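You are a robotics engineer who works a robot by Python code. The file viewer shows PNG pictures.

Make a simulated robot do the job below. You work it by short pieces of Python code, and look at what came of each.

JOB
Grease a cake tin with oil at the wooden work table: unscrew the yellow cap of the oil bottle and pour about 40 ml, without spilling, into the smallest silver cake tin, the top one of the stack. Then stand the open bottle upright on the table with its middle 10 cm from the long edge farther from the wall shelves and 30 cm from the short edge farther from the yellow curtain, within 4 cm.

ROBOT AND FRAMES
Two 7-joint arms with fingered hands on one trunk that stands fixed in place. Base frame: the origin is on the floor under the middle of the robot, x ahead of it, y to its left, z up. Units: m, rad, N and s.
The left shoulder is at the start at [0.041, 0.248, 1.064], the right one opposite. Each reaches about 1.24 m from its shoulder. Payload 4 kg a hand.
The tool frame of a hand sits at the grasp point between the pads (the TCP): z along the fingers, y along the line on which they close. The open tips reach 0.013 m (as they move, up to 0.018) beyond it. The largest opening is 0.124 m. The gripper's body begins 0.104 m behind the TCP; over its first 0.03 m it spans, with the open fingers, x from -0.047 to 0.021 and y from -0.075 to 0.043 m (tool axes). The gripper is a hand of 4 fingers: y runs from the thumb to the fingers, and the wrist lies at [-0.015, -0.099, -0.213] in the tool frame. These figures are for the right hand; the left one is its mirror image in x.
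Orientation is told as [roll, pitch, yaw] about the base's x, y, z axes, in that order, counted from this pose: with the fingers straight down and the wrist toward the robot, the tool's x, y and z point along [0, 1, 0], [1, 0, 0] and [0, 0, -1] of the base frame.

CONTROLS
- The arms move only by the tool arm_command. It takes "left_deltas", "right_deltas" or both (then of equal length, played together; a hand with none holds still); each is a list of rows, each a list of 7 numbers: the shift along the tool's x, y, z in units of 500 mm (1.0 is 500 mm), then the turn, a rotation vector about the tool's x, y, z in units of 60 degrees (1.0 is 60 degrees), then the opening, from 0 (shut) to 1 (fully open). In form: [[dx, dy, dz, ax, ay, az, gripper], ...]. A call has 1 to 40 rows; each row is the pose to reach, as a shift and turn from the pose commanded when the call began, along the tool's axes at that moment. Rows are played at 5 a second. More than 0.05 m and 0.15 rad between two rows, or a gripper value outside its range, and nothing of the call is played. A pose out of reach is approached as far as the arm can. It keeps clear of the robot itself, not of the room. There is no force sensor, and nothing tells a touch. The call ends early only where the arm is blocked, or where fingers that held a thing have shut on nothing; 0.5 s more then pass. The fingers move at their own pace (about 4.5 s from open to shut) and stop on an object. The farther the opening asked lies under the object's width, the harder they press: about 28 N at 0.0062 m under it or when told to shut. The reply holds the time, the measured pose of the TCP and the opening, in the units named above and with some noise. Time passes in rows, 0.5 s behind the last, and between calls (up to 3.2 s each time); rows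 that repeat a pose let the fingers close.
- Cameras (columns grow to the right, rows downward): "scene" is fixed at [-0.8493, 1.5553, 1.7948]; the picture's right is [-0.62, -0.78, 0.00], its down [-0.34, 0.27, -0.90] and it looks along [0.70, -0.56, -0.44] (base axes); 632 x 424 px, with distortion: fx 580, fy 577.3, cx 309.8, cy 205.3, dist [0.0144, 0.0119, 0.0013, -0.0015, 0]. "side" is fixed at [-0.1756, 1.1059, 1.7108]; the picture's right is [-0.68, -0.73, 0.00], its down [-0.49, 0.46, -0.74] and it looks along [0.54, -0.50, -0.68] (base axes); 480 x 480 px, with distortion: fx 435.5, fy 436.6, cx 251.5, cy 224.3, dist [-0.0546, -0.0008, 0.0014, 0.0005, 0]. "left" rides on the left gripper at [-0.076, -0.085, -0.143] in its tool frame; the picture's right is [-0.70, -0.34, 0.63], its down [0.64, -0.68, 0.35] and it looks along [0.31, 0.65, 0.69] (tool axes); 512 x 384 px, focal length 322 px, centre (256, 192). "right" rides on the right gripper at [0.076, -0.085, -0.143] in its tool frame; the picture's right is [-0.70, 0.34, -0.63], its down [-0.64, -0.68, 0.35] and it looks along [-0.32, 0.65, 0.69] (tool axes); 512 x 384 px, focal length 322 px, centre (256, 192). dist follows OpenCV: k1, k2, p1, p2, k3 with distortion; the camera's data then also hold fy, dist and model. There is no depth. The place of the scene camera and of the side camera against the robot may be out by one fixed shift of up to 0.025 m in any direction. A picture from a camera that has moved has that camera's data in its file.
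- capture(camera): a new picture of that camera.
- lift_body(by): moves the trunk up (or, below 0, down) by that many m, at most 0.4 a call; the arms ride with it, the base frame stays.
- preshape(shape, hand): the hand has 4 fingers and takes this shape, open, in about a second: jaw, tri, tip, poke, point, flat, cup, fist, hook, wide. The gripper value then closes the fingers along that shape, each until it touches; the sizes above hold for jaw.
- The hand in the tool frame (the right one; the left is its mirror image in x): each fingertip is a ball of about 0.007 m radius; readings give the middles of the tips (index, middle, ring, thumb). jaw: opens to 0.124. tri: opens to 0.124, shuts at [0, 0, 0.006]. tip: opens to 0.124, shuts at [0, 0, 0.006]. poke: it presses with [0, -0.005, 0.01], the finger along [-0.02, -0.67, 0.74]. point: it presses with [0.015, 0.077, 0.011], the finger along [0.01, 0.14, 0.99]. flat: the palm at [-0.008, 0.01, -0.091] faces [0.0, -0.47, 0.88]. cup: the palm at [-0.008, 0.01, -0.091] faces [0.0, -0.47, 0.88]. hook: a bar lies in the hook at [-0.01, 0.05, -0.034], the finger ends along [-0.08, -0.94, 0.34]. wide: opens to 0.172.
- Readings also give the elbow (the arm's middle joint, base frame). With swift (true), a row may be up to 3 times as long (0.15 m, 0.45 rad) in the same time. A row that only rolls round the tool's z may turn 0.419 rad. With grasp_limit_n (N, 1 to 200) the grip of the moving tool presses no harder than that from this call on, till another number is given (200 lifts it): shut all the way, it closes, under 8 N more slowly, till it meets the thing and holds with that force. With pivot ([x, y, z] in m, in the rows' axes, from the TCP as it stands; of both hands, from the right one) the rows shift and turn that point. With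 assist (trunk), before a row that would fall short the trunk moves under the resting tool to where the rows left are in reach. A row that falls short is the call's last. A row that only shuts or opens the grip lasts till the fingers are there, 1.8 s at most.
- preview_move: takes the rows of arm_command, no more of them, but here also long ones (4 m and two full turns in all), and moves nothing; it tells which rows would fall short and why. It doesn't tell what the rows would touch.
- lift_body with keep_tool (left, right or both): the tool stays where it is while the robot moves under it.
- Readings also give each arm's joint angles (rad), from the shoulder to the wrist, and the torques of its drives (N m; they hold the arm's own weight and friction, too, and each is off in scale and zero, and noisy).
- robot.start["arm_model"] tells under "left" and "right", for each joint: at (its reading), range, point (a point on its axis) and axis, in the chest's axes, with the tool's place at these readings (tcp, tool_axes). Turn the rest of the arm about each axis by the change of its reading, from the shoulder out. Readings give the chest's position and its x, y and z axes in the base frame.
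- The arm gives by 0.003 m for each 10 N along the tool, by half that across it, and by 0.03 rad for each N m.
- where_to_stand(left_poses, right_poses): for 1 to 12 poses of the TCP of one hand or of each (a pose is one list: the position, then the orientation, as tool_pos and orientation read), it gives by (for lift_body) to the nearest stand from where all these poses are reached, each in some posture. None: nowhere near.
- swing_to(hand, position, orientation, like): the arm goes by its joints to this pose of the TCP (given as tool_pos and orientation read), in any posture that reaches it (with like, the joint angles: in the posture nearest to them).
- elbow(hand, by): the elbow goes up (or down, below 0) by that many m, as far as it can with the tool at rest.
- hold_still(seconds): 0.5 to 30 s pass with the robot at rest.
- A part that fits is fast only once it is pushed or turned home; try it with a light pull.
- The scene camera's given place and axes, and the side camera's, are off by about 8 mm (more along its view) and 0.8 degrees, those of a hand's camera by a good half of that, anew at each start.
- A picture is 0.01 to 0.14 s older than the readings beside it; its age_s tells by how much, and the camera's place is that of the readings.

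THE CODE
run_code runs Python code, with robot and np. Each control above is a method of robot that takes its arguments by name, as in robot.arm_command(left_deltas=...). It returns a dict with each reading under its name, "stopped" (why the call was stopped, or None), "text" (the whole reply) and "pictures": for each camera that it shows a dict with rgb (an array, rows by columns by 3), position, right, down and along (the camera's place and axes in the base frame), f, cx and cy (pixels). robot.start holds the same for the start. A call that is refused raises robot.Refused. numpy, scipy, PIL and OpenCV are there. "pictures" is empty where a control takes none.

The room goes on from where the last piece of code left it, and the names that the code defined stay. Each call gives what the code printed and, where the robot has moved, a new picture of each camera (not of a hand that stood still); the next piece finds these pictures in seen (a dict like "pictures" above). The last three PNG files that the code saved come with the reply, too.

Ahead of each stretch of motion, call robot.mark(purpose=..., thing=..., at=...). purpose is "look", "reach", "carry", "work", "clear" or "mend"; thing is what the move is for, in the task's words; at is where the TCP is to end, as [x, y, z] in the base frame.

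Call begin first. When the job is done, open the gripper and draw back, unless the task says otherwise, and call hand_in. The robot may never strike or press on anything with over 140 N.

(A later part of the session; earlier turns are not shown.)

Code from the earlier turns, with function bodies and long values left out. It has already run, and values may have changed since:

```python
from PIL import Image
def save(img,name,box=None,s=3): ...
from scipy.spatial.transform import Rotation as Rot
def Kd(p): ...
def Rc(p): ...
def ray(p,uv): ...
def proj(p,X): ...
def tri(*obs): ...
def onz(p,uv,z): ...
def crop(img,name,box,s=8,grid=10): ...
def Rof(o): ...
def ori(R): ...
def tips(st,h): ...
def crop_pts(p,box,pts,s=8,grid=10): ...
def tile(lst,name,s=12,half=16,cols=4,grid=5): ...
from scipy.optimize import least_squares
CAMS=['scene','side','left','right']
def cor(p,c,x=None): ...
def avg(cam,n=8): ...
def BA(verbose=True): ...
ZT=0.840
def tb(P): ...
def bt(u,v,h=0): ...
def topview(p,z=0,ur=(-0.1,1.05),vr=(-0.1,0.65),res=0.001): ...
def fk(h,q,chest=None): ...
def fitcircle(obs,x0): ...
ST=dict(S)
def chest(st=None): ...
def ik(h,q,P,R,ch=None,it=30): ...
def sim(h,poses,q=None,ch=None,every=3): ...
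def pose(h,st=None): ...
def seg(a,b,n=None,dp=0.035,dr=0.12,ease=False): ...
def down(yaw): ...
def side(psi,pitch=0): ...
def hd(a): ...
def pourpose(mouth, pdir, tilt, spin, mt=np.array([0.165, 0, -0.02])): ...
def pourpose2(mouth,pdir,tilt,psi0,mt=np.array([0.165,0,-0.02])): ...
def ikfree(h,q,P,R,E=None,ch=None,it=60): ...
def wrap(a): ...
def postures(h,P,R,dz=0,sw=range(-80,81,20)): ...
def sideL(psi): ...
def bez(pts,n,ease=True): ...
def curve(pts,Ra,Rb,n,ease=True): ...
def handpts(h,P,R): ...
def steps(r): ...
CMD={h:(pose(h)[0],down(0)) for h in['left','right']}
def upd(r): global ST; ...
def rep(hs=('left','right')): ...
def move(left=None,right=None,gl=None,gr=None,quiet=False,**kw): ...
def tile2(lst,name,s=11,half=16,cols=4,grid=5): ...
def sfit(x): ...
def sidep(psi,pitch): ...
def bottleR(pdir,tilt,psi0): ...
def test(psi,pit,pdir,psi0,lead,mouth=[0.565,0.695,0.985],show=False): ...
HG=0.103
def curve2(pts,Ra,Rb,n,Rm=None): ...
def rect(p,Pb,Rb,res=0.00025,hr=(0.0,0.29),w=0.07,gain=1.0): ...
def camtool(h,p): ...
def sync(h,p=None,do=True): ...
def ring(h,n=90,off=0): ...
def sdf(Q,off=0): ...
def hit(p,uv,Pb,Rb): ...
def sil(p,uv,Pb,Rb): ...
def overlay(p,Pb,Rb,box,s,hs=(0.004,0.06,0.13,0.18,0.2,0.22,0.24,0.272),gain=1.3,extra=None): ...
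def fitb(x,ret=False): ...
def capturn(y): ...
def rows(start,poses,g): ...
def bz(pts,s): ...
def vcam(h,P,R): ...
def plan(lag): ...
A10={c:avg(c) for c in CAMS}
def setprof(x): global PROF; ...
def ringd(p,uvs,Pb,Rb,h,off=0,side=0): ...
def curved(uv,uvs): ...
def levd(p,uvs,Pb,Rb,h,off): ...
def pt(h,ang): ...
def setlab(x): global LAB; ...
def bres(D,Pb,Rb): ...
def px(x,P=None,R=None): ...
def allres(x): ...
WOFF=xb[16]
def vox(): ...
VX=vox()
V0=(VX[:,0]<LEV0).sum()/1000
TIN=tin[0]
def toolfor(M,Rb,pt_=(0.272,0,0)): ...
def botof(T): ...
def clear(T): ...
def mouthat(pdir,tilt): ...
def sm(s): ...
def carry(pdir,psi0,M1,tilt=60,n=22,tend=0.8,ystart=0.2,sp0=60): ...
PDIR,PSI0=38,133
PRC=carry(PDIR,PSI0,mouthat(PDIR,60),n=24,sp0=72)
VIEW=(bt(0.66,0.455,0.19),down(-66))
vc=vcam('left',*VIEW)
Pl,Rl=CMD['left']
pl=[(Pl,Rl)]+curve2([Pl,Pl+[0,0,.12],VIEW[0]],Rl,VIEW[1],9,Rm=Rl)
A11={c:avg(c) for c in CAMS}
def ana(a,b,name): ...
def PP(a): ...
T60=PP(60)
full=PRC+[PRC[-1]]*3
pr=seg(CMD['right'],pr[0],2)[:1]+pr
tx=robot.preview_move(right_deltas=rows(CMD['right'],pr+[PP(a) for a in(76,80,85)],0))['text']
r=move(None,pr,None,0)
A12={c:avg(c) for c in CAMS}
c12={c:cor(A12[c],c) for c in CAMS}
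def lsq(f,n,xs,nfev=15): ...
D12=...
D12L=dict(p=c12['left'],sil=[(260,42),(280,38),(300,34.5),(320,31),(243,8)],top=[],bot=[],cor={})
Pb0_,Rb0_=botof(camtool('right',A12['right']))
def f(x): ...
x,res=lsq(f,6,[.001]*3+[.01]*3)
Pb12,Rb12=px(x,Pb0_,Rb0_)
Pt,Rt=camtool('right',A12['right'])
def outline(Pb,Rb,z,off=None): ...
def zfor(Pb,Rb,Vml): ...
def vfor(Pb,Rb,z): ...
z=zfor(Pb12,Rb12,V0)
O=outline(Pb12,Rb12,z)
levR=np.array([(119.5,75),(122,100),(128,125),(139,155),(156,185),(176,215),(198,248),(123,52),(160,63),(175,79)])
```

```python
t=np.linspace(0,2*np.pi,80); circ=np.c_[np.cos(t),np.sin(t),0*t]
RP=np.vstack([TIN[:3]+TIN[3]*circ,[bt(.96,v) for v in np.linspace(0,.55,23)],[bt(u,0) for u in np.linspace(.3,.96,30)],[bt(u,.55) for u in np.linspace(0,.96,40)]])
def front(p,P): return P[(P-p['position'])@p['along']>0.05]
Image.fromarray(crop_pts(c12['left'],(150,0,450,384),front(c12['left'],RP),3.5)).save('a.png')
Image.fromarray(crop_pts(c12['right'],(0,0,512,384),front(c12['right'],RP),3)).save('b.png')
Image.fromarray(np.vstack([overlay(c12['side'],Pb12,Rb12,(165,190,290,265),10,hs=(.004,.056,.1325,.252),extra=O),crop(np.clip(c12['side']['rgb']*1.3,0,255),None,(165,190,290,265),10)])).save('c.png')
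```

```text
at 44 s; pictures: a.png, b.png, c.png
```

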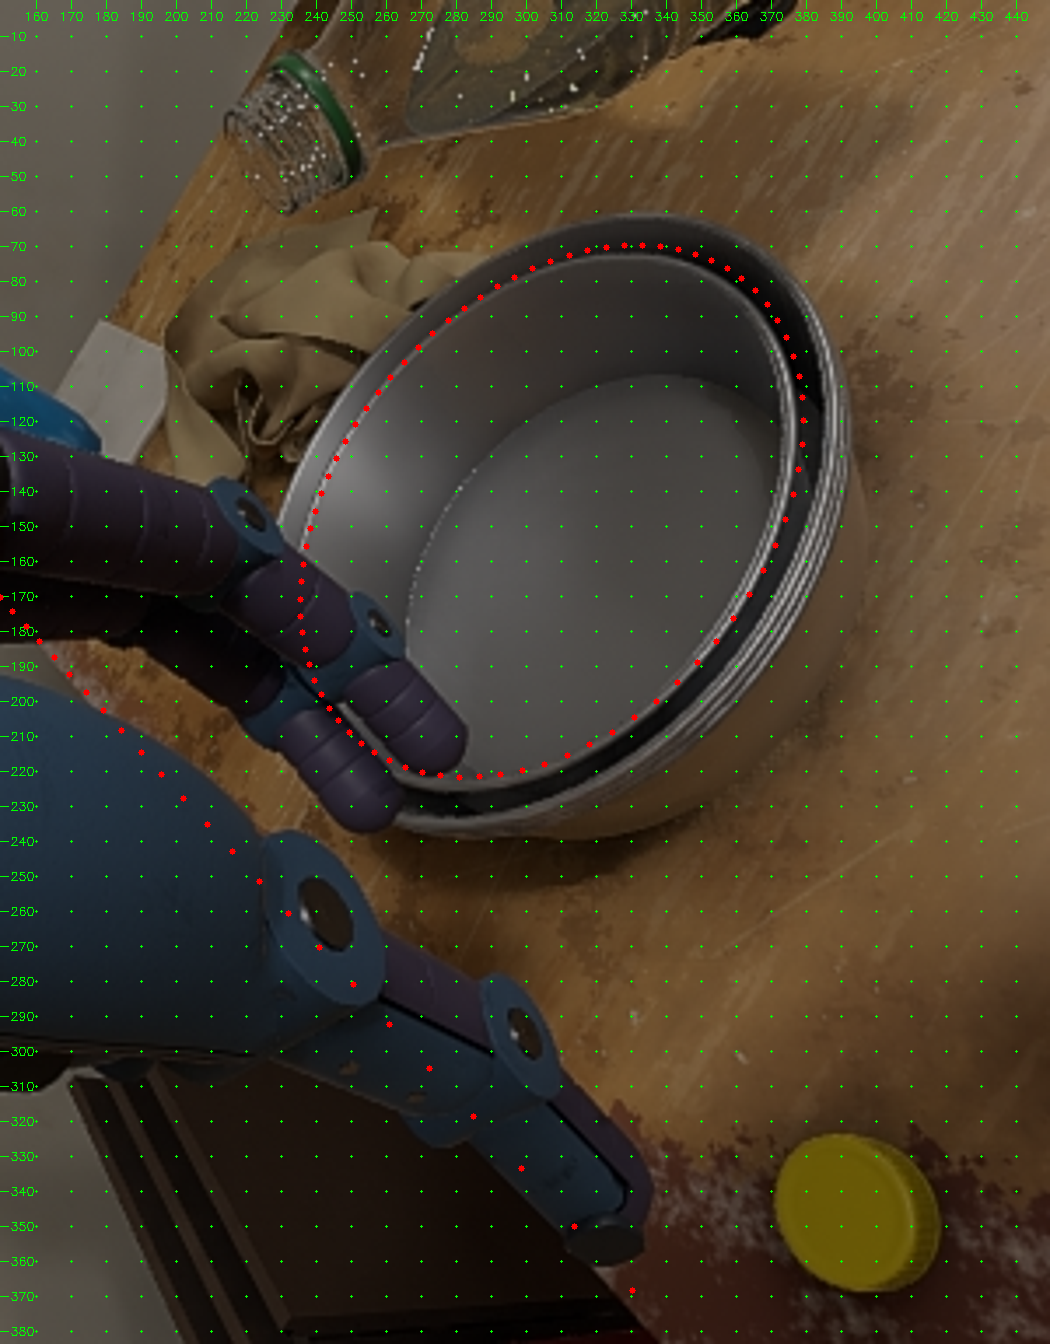

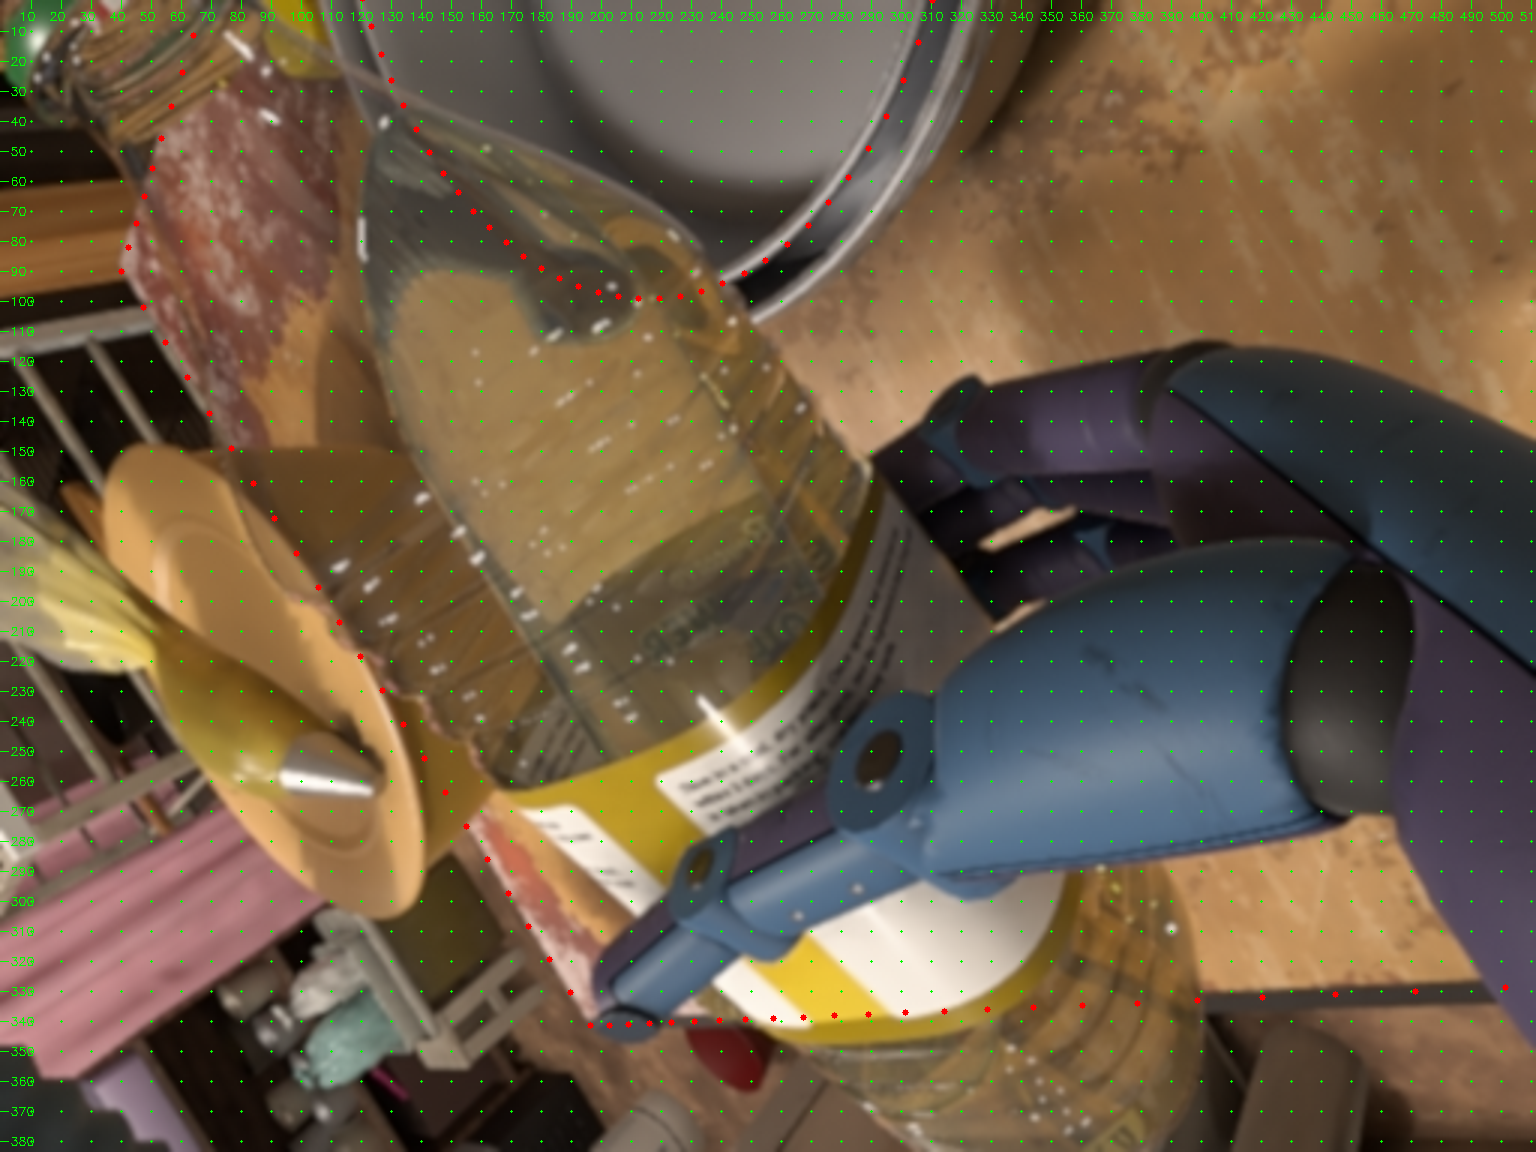

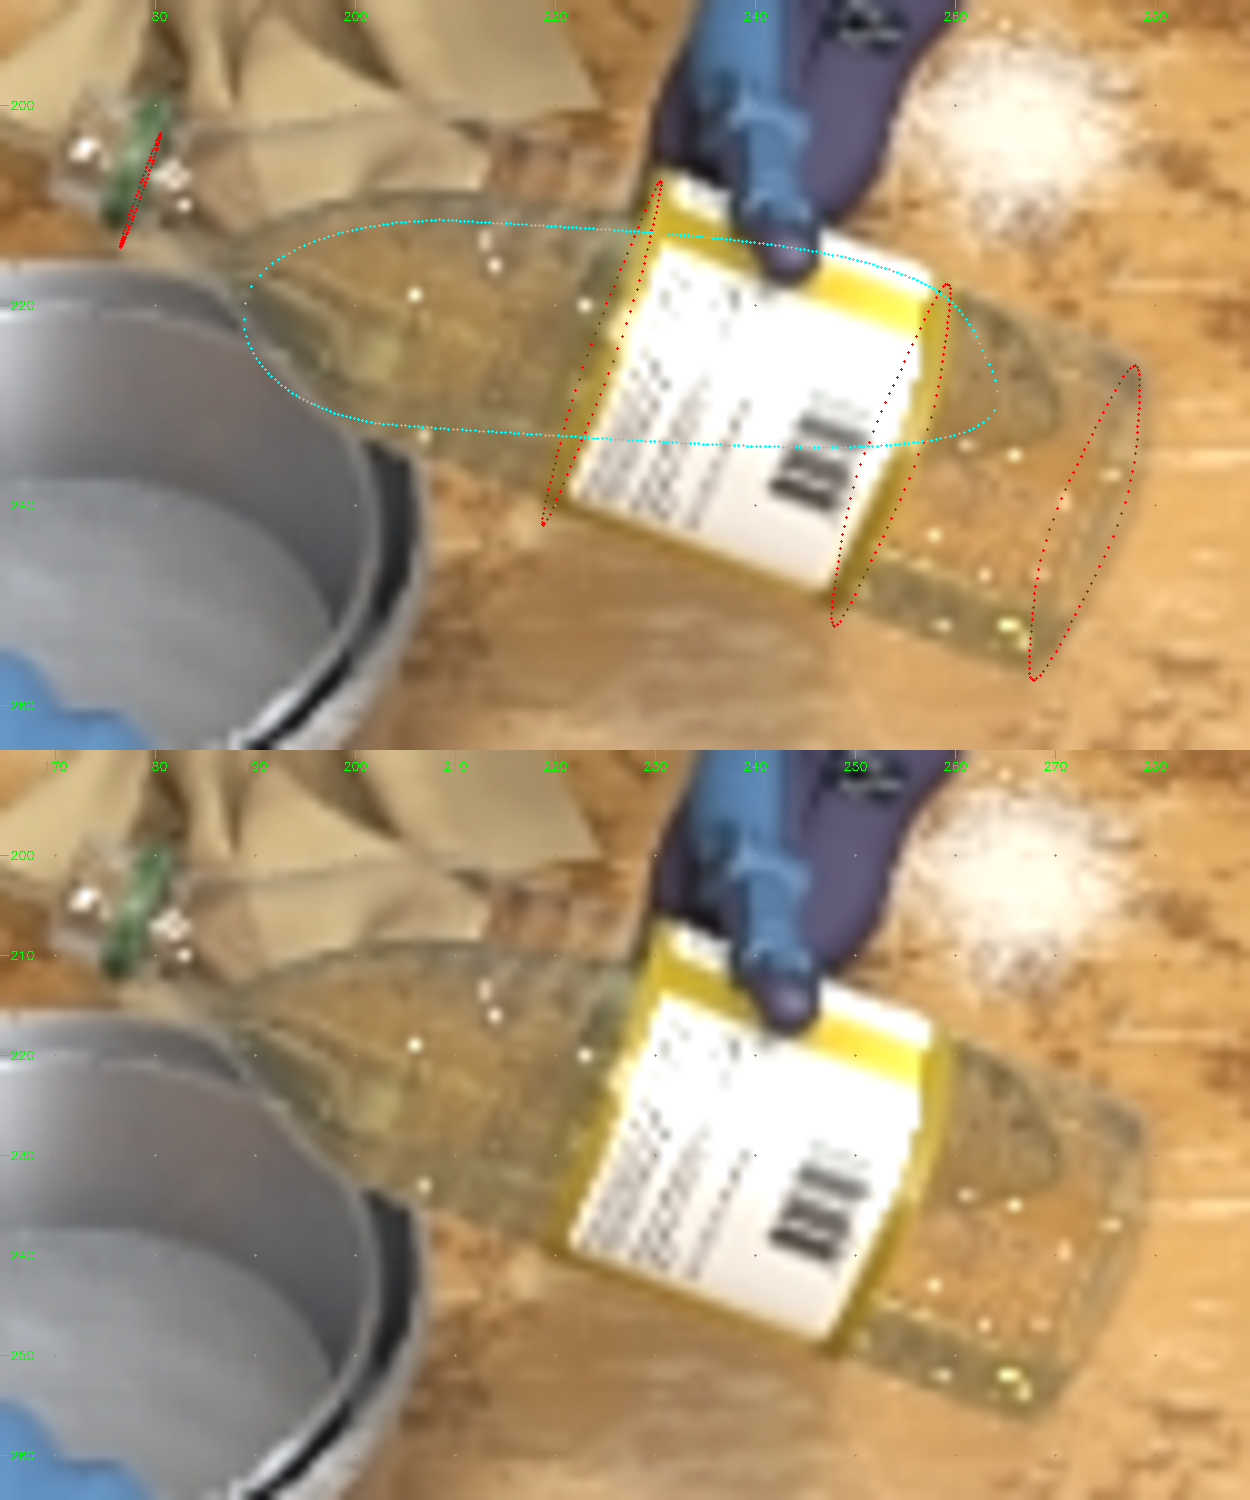

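```python
sync('right',A12['right'])
Pt,Rt=CMD['right']; INH=(Rt.T@(Pb12-Pt),Rt.T@Rb12)
hdg=np.degrees(np.arctan2(Rb12[1,0],Rb12[0,0])); TH0=np.degrees(np.arccos(Rb12[2,0])); print(hdg,TH0)
M0=Pb12+Rb12@[.272,0,0]; MF=np.array([.583,.718,ZT+0.152])-hd(hdg)*0.02
def PP(a):
    k=min(1,(a-TH0)/(80-TH0))
    return toolfor(M0+(MF-M0)*k,Rot.from_rotvec(hd(hdg+90)*np.radians(a-TH0)).as_matrix()@Rb12)
for a in(74,78,80,83): print(clear(PP(a)))
print(robot.preview_move(right_deltas=rows(CMD['right'],[PP(a) for a in(74,78,80,82,85)],0))['text'])
TH=TH0; HIST=[]
def tilt(a,n=4,hold=0):
    global TH
    r=move(None,[PP(TH+(a-TH)*sm(i/n)) for i in range(1,n+1)]+[PP(a)]*hold,None,0,quiet=True); TH=a; return r
def snap(n=5):
    A={c:avg(c,n) for c in['right','left','side']}; c={k:cor(A[k],k) for k in A}
    Pb,Rb=botof(camtool('right',A['right'])); H=dict(t=ST['time_s'],c=c,A=A,Pb=Pb,Rb=Rb,th=np.degrees(np.arccos(Rb[2,0])),cmd=TH); HIST.append(H)
    print('t',H['t'],'cmd',round(TH,2),'tilt',round(H['th'],2),'w',ST['right_gripper_width']); return H
def show(H,Vml=None):
    c=H['c']; O=outline(H['Pb'],H['Rb'],zfor(H['Pb'],H['Rb'],Vml or V0))[::3]
    Image.fromarray(overlay(c['right'],H['Pb'],H['Rb'],(0,0,330,290),4.5,hs=(.1325,.252),extra=O)).save('a.png')
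    crop(np.clip(c['left']['rgb']*1.7,0,255),'b.png',(200,0,420,240),5.5,10)
    Image.fromarray(overlay(c['side'],H['Pb'],H['Rb'],(140,195,290,275),10,hs=(.004,.252),extra=O)).save('c.png')
robot.mark(purpose='work',thing='oil bottle: pour into the top cake tin',at=[float(x) for x in PP(81)[0]])
tilt(74,5); H=snap(); show(H)
```

```text
right true-cmd [ 0.2 -0.3 -0.3] [ 0.27 -0.39 -0.08]
39.59229932431468 70.62150915045191
{'tilt': 74.0, 'tab': 0.07, 'rim': 0.041, 'htab': 0.063, 'hrim': 0.036, 'mouth': [0.492, 0.342, 0.18], 'foot': [0.52, 0.08, 0.11]}
{'tilt': 78.0, 'tab': 0.068, 'rim': 0.03, 'htab': 0.057, 'hrim': 0.037, 'mouth': [0.494, 0.346, 0.161], 'foot': [0.52, 0.08, 0.1]}
{'tilt': 80.0, 'tab': 0.068, 'rim': 0.023, 'htab': 0.054, 'hrim': 0.037, 'mouth': [0.495, 0.348, 0.152], 'foot': [0.52, 0.08, 0.1]}
{'tilt': 83.0, 'tab': 0.081, 'rim': 0.029, 'htab': 0.063, 'hrim': 0.042, 'mouth': [0.495, 0.348, 0.152], 'foot': [0.52, 0.08, 0.12]}
every row is in reach
right fingertips at the last pose, as now bent (base frame): [[0.444, 0.612, 0.94], [0.433, 0.6, 0.938], [0.425, 0.586, 0.936], [0.43, 0.597, 1.032]]
t 45.4 cmd 74 tilt 74.08 w 0.0918
at 45 s; pictures: scene, right, side, a.png, b.png, c.png
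```

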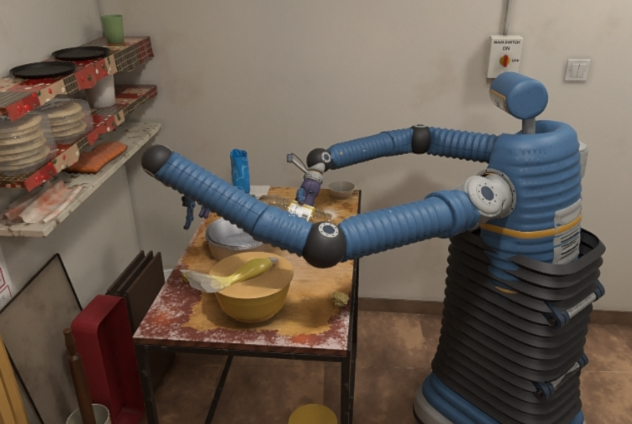

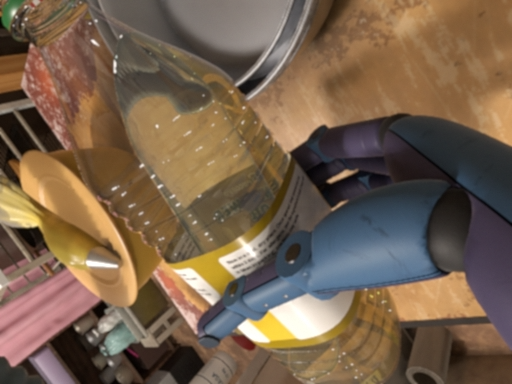

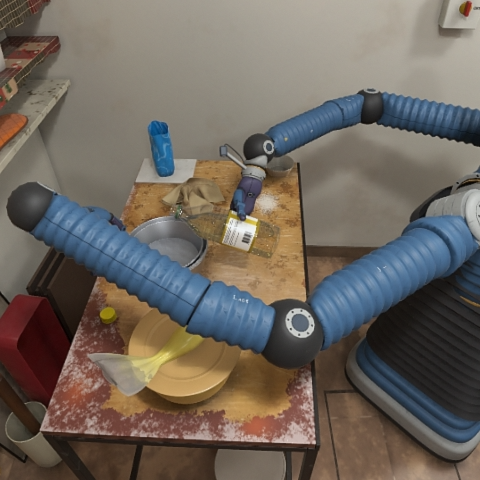

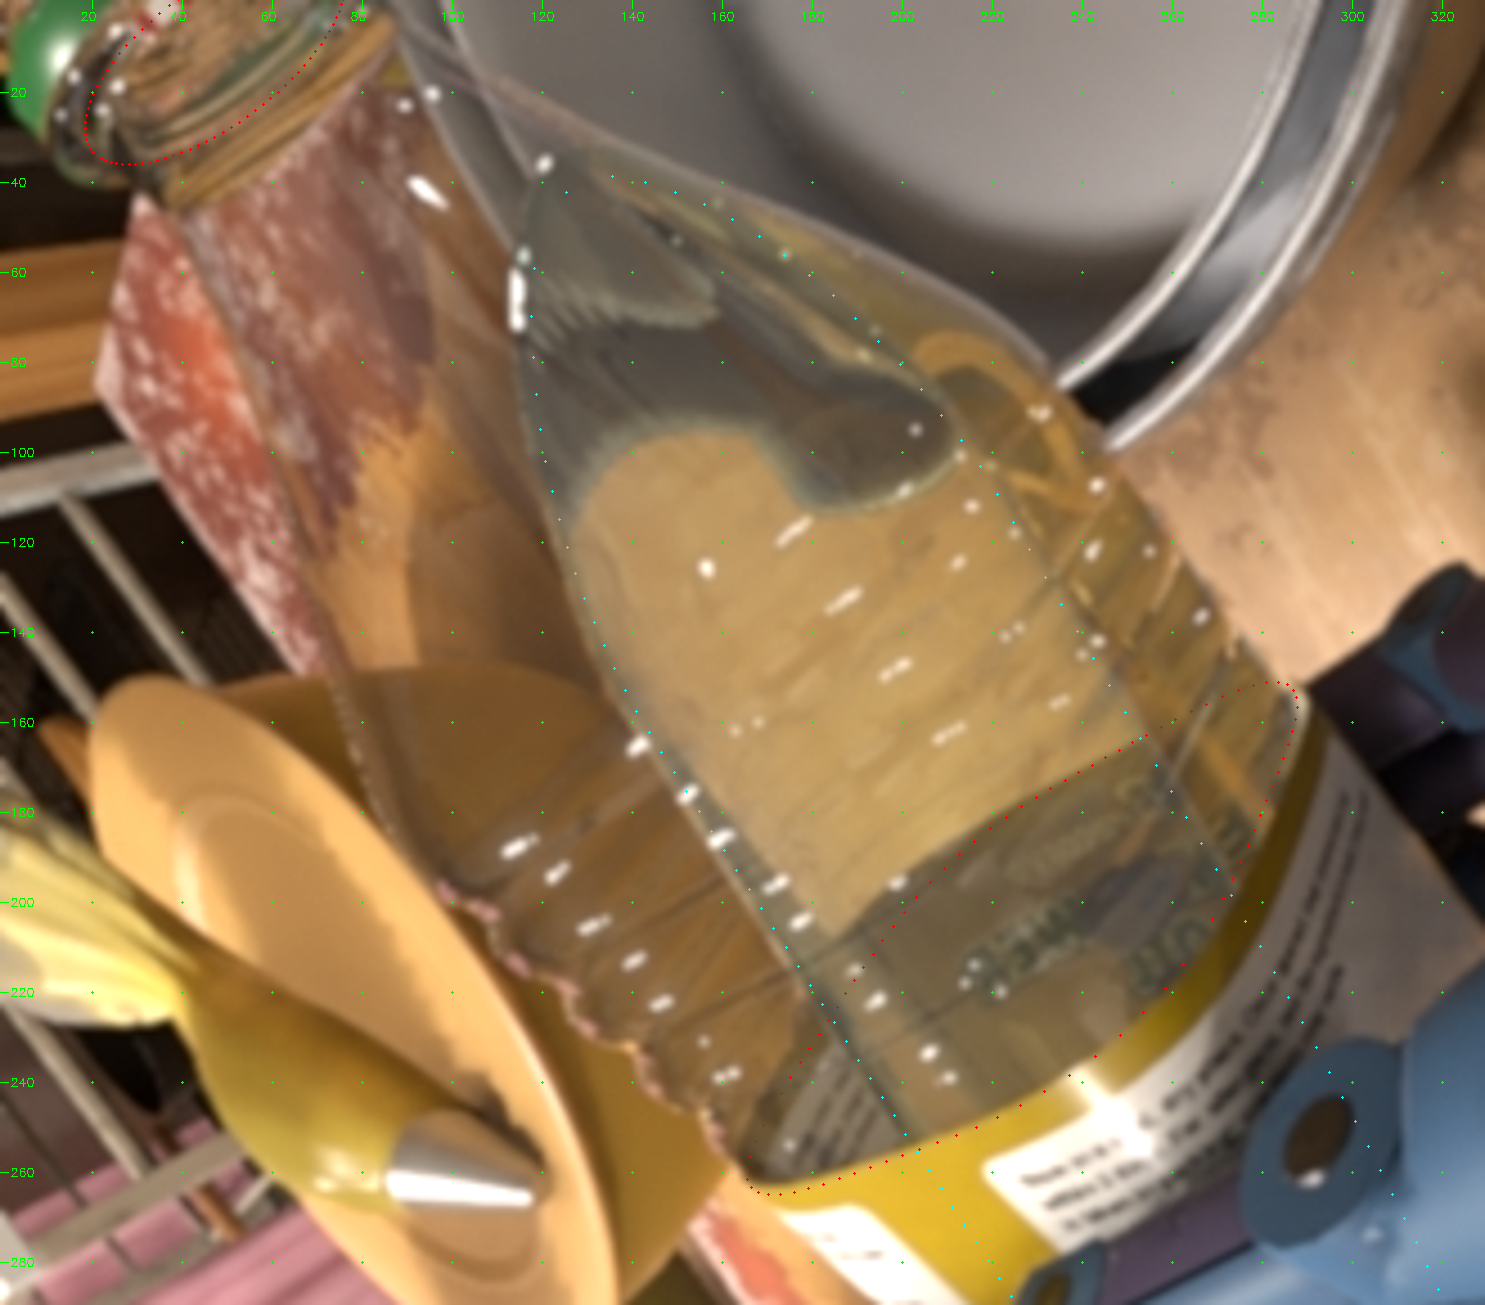

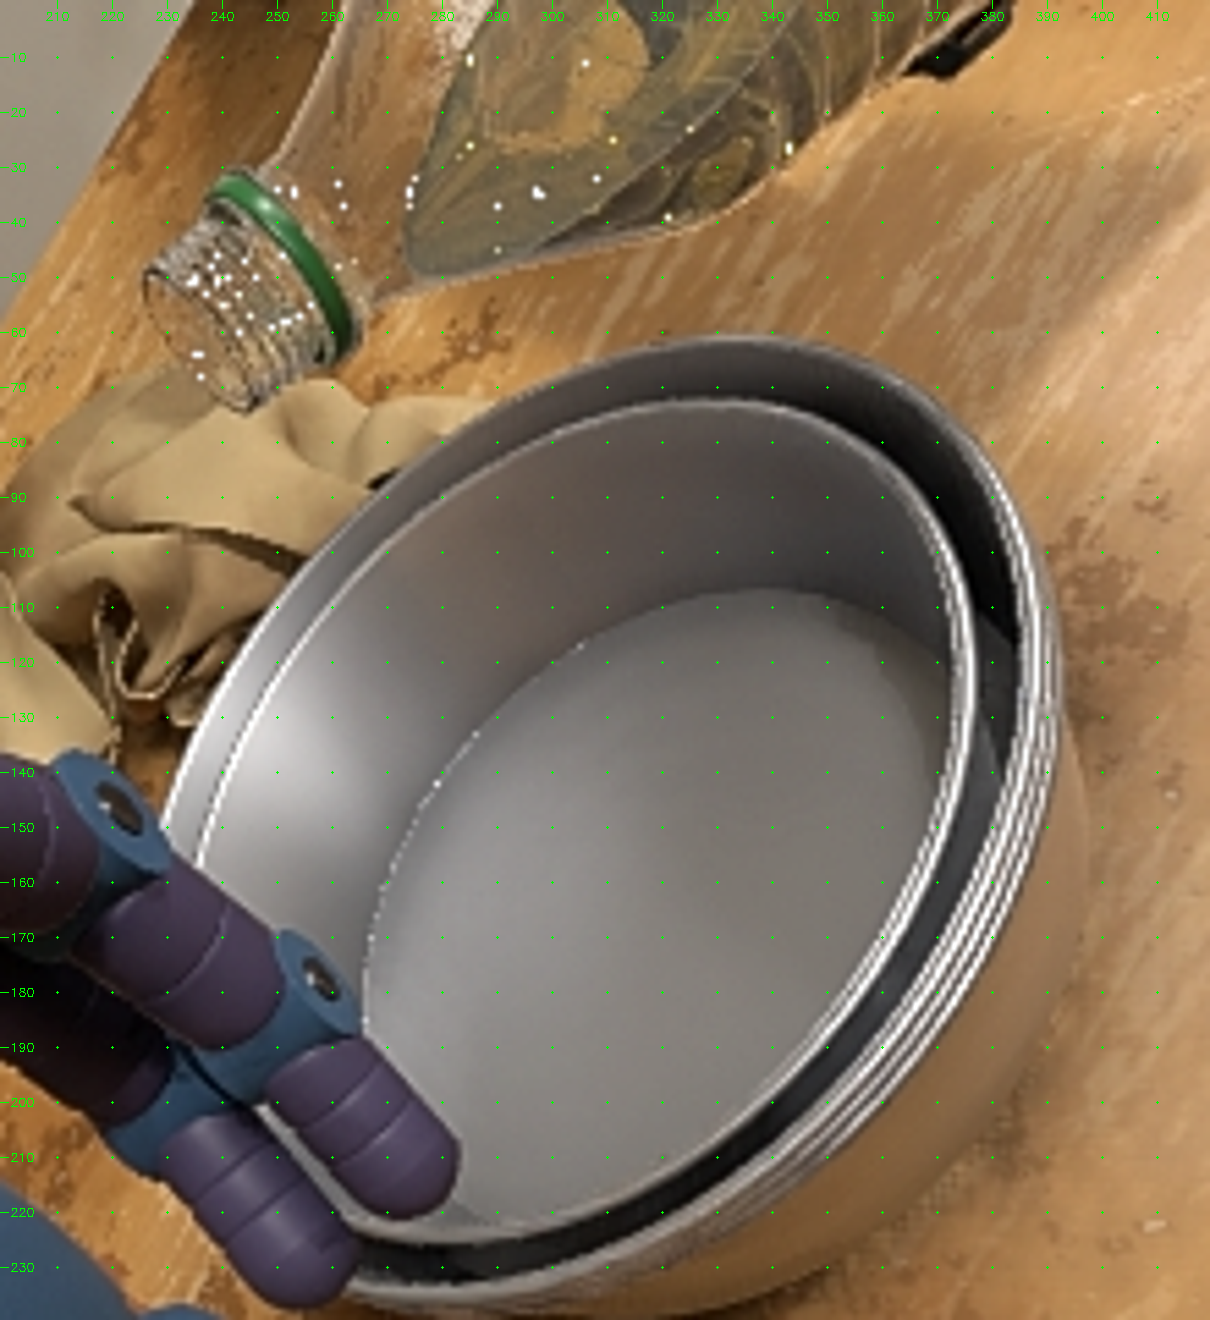

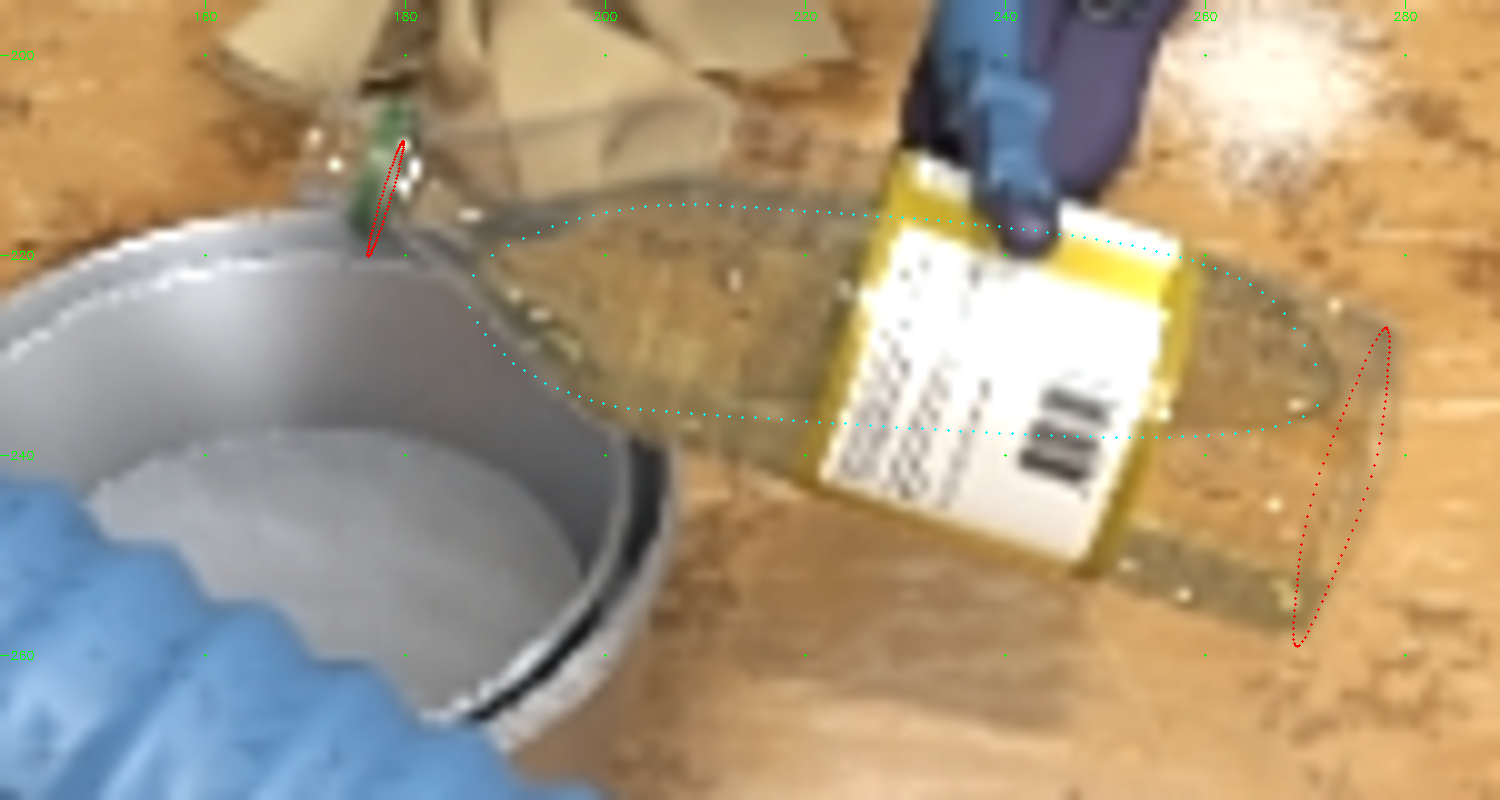

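```python
tilt(78,10); H=snap(); show(H)
```

```text
t 47.9 cmd 78 tilt 78.23 w 0.0925
at 48 s; pictures: scene, right, side, a.png, b.png, c.png
```

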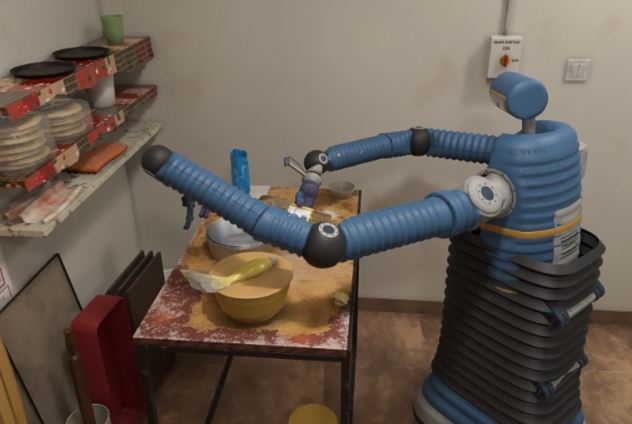

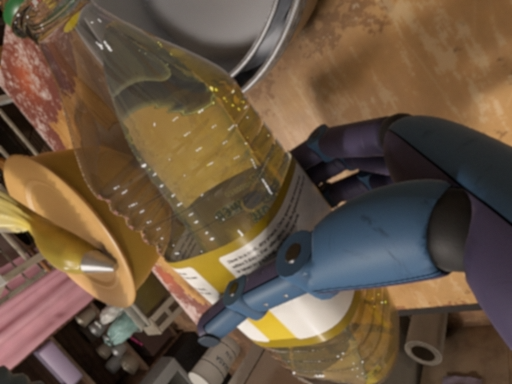

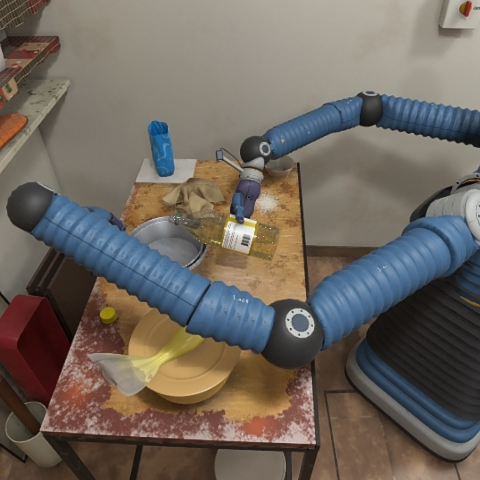

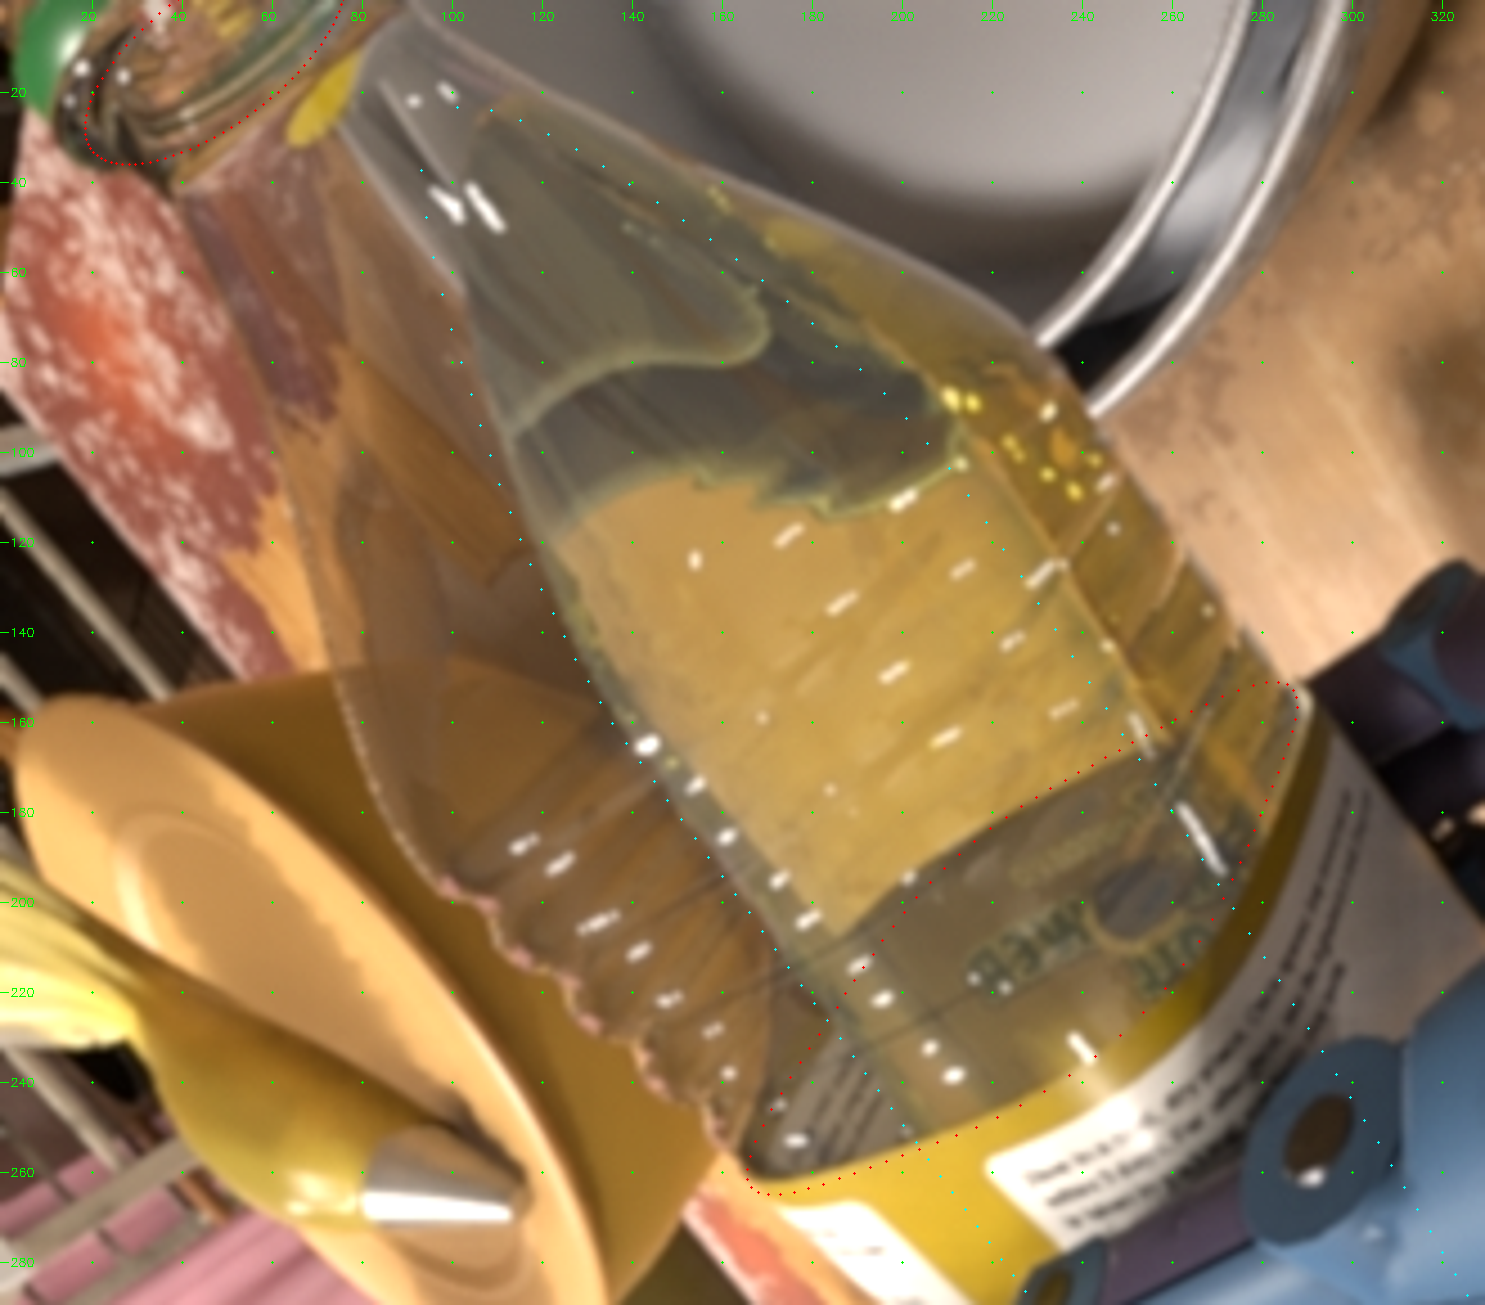

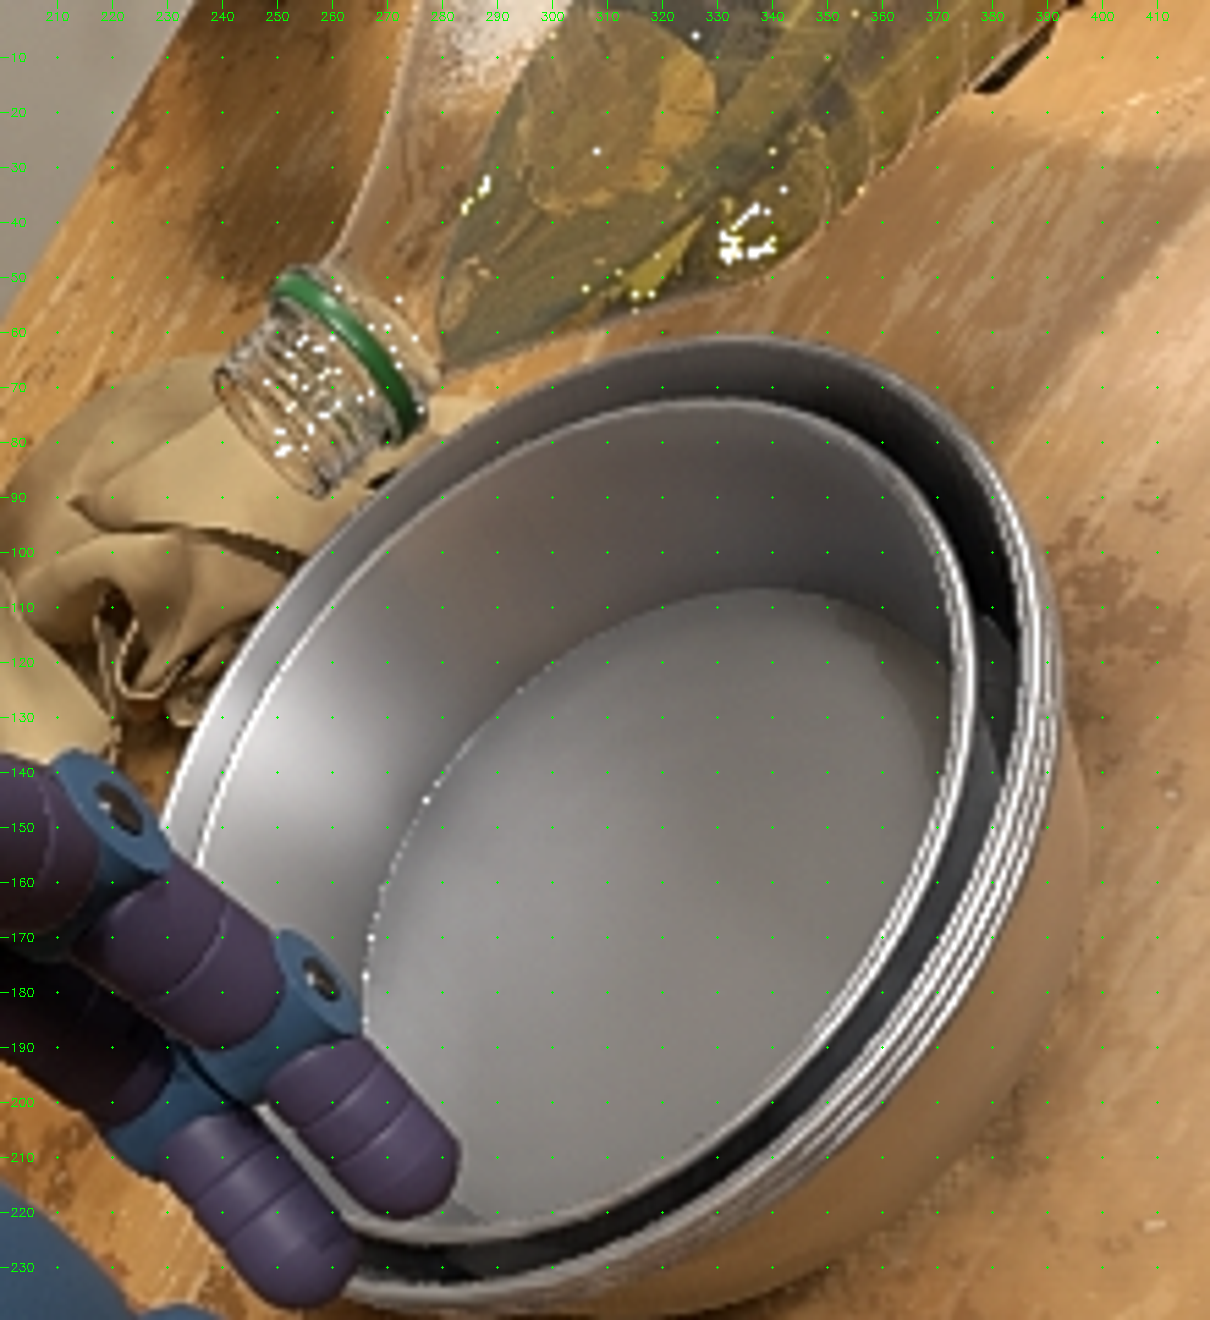

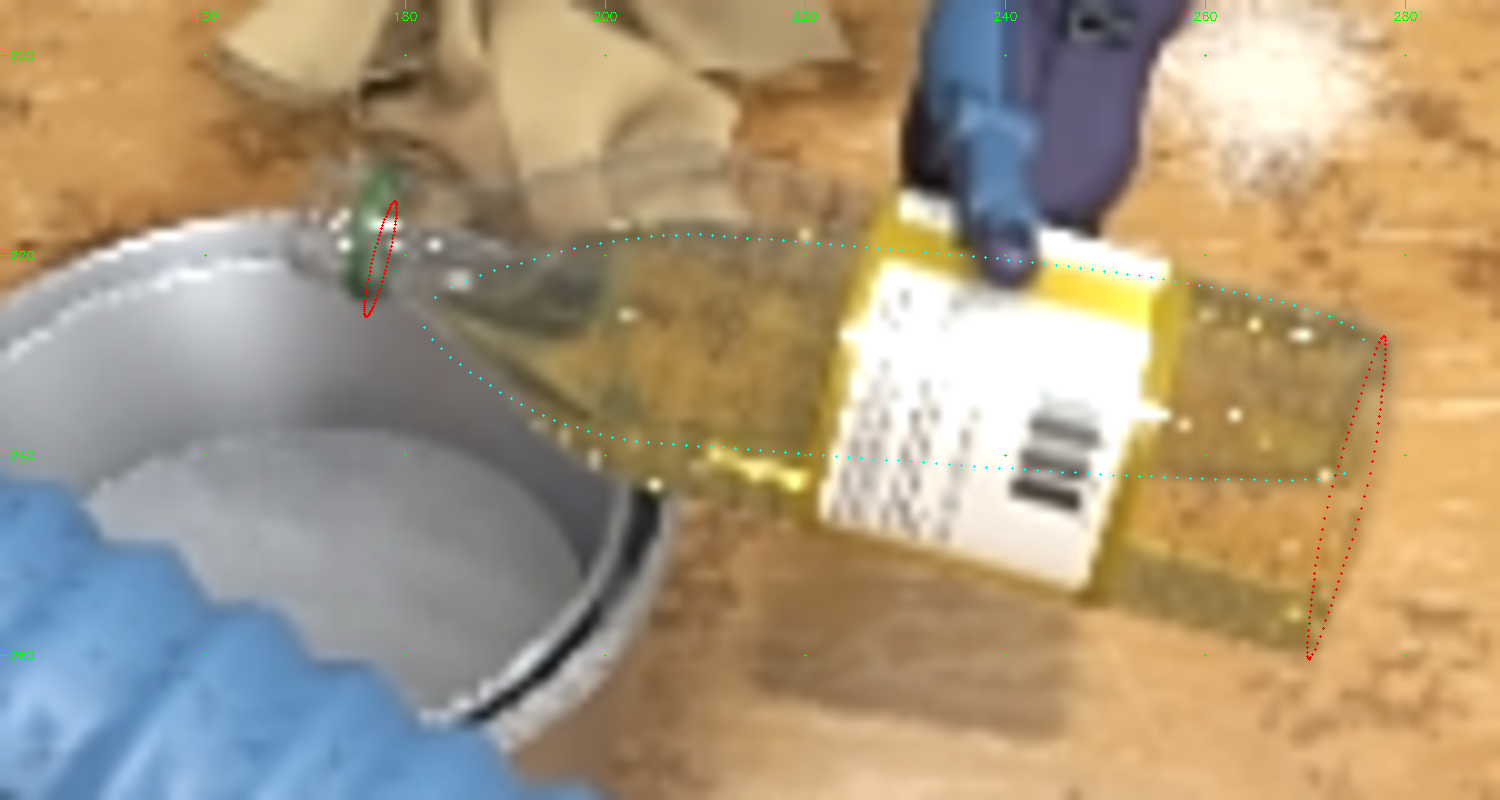

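```python
tilt(80,8); H=snap(); show(H)
```

```text
t 50.0 cmd 80 tilt 79.96 w 0.0927
at 51 s; pictures: scene, side, a.png, b.png, c.png
```

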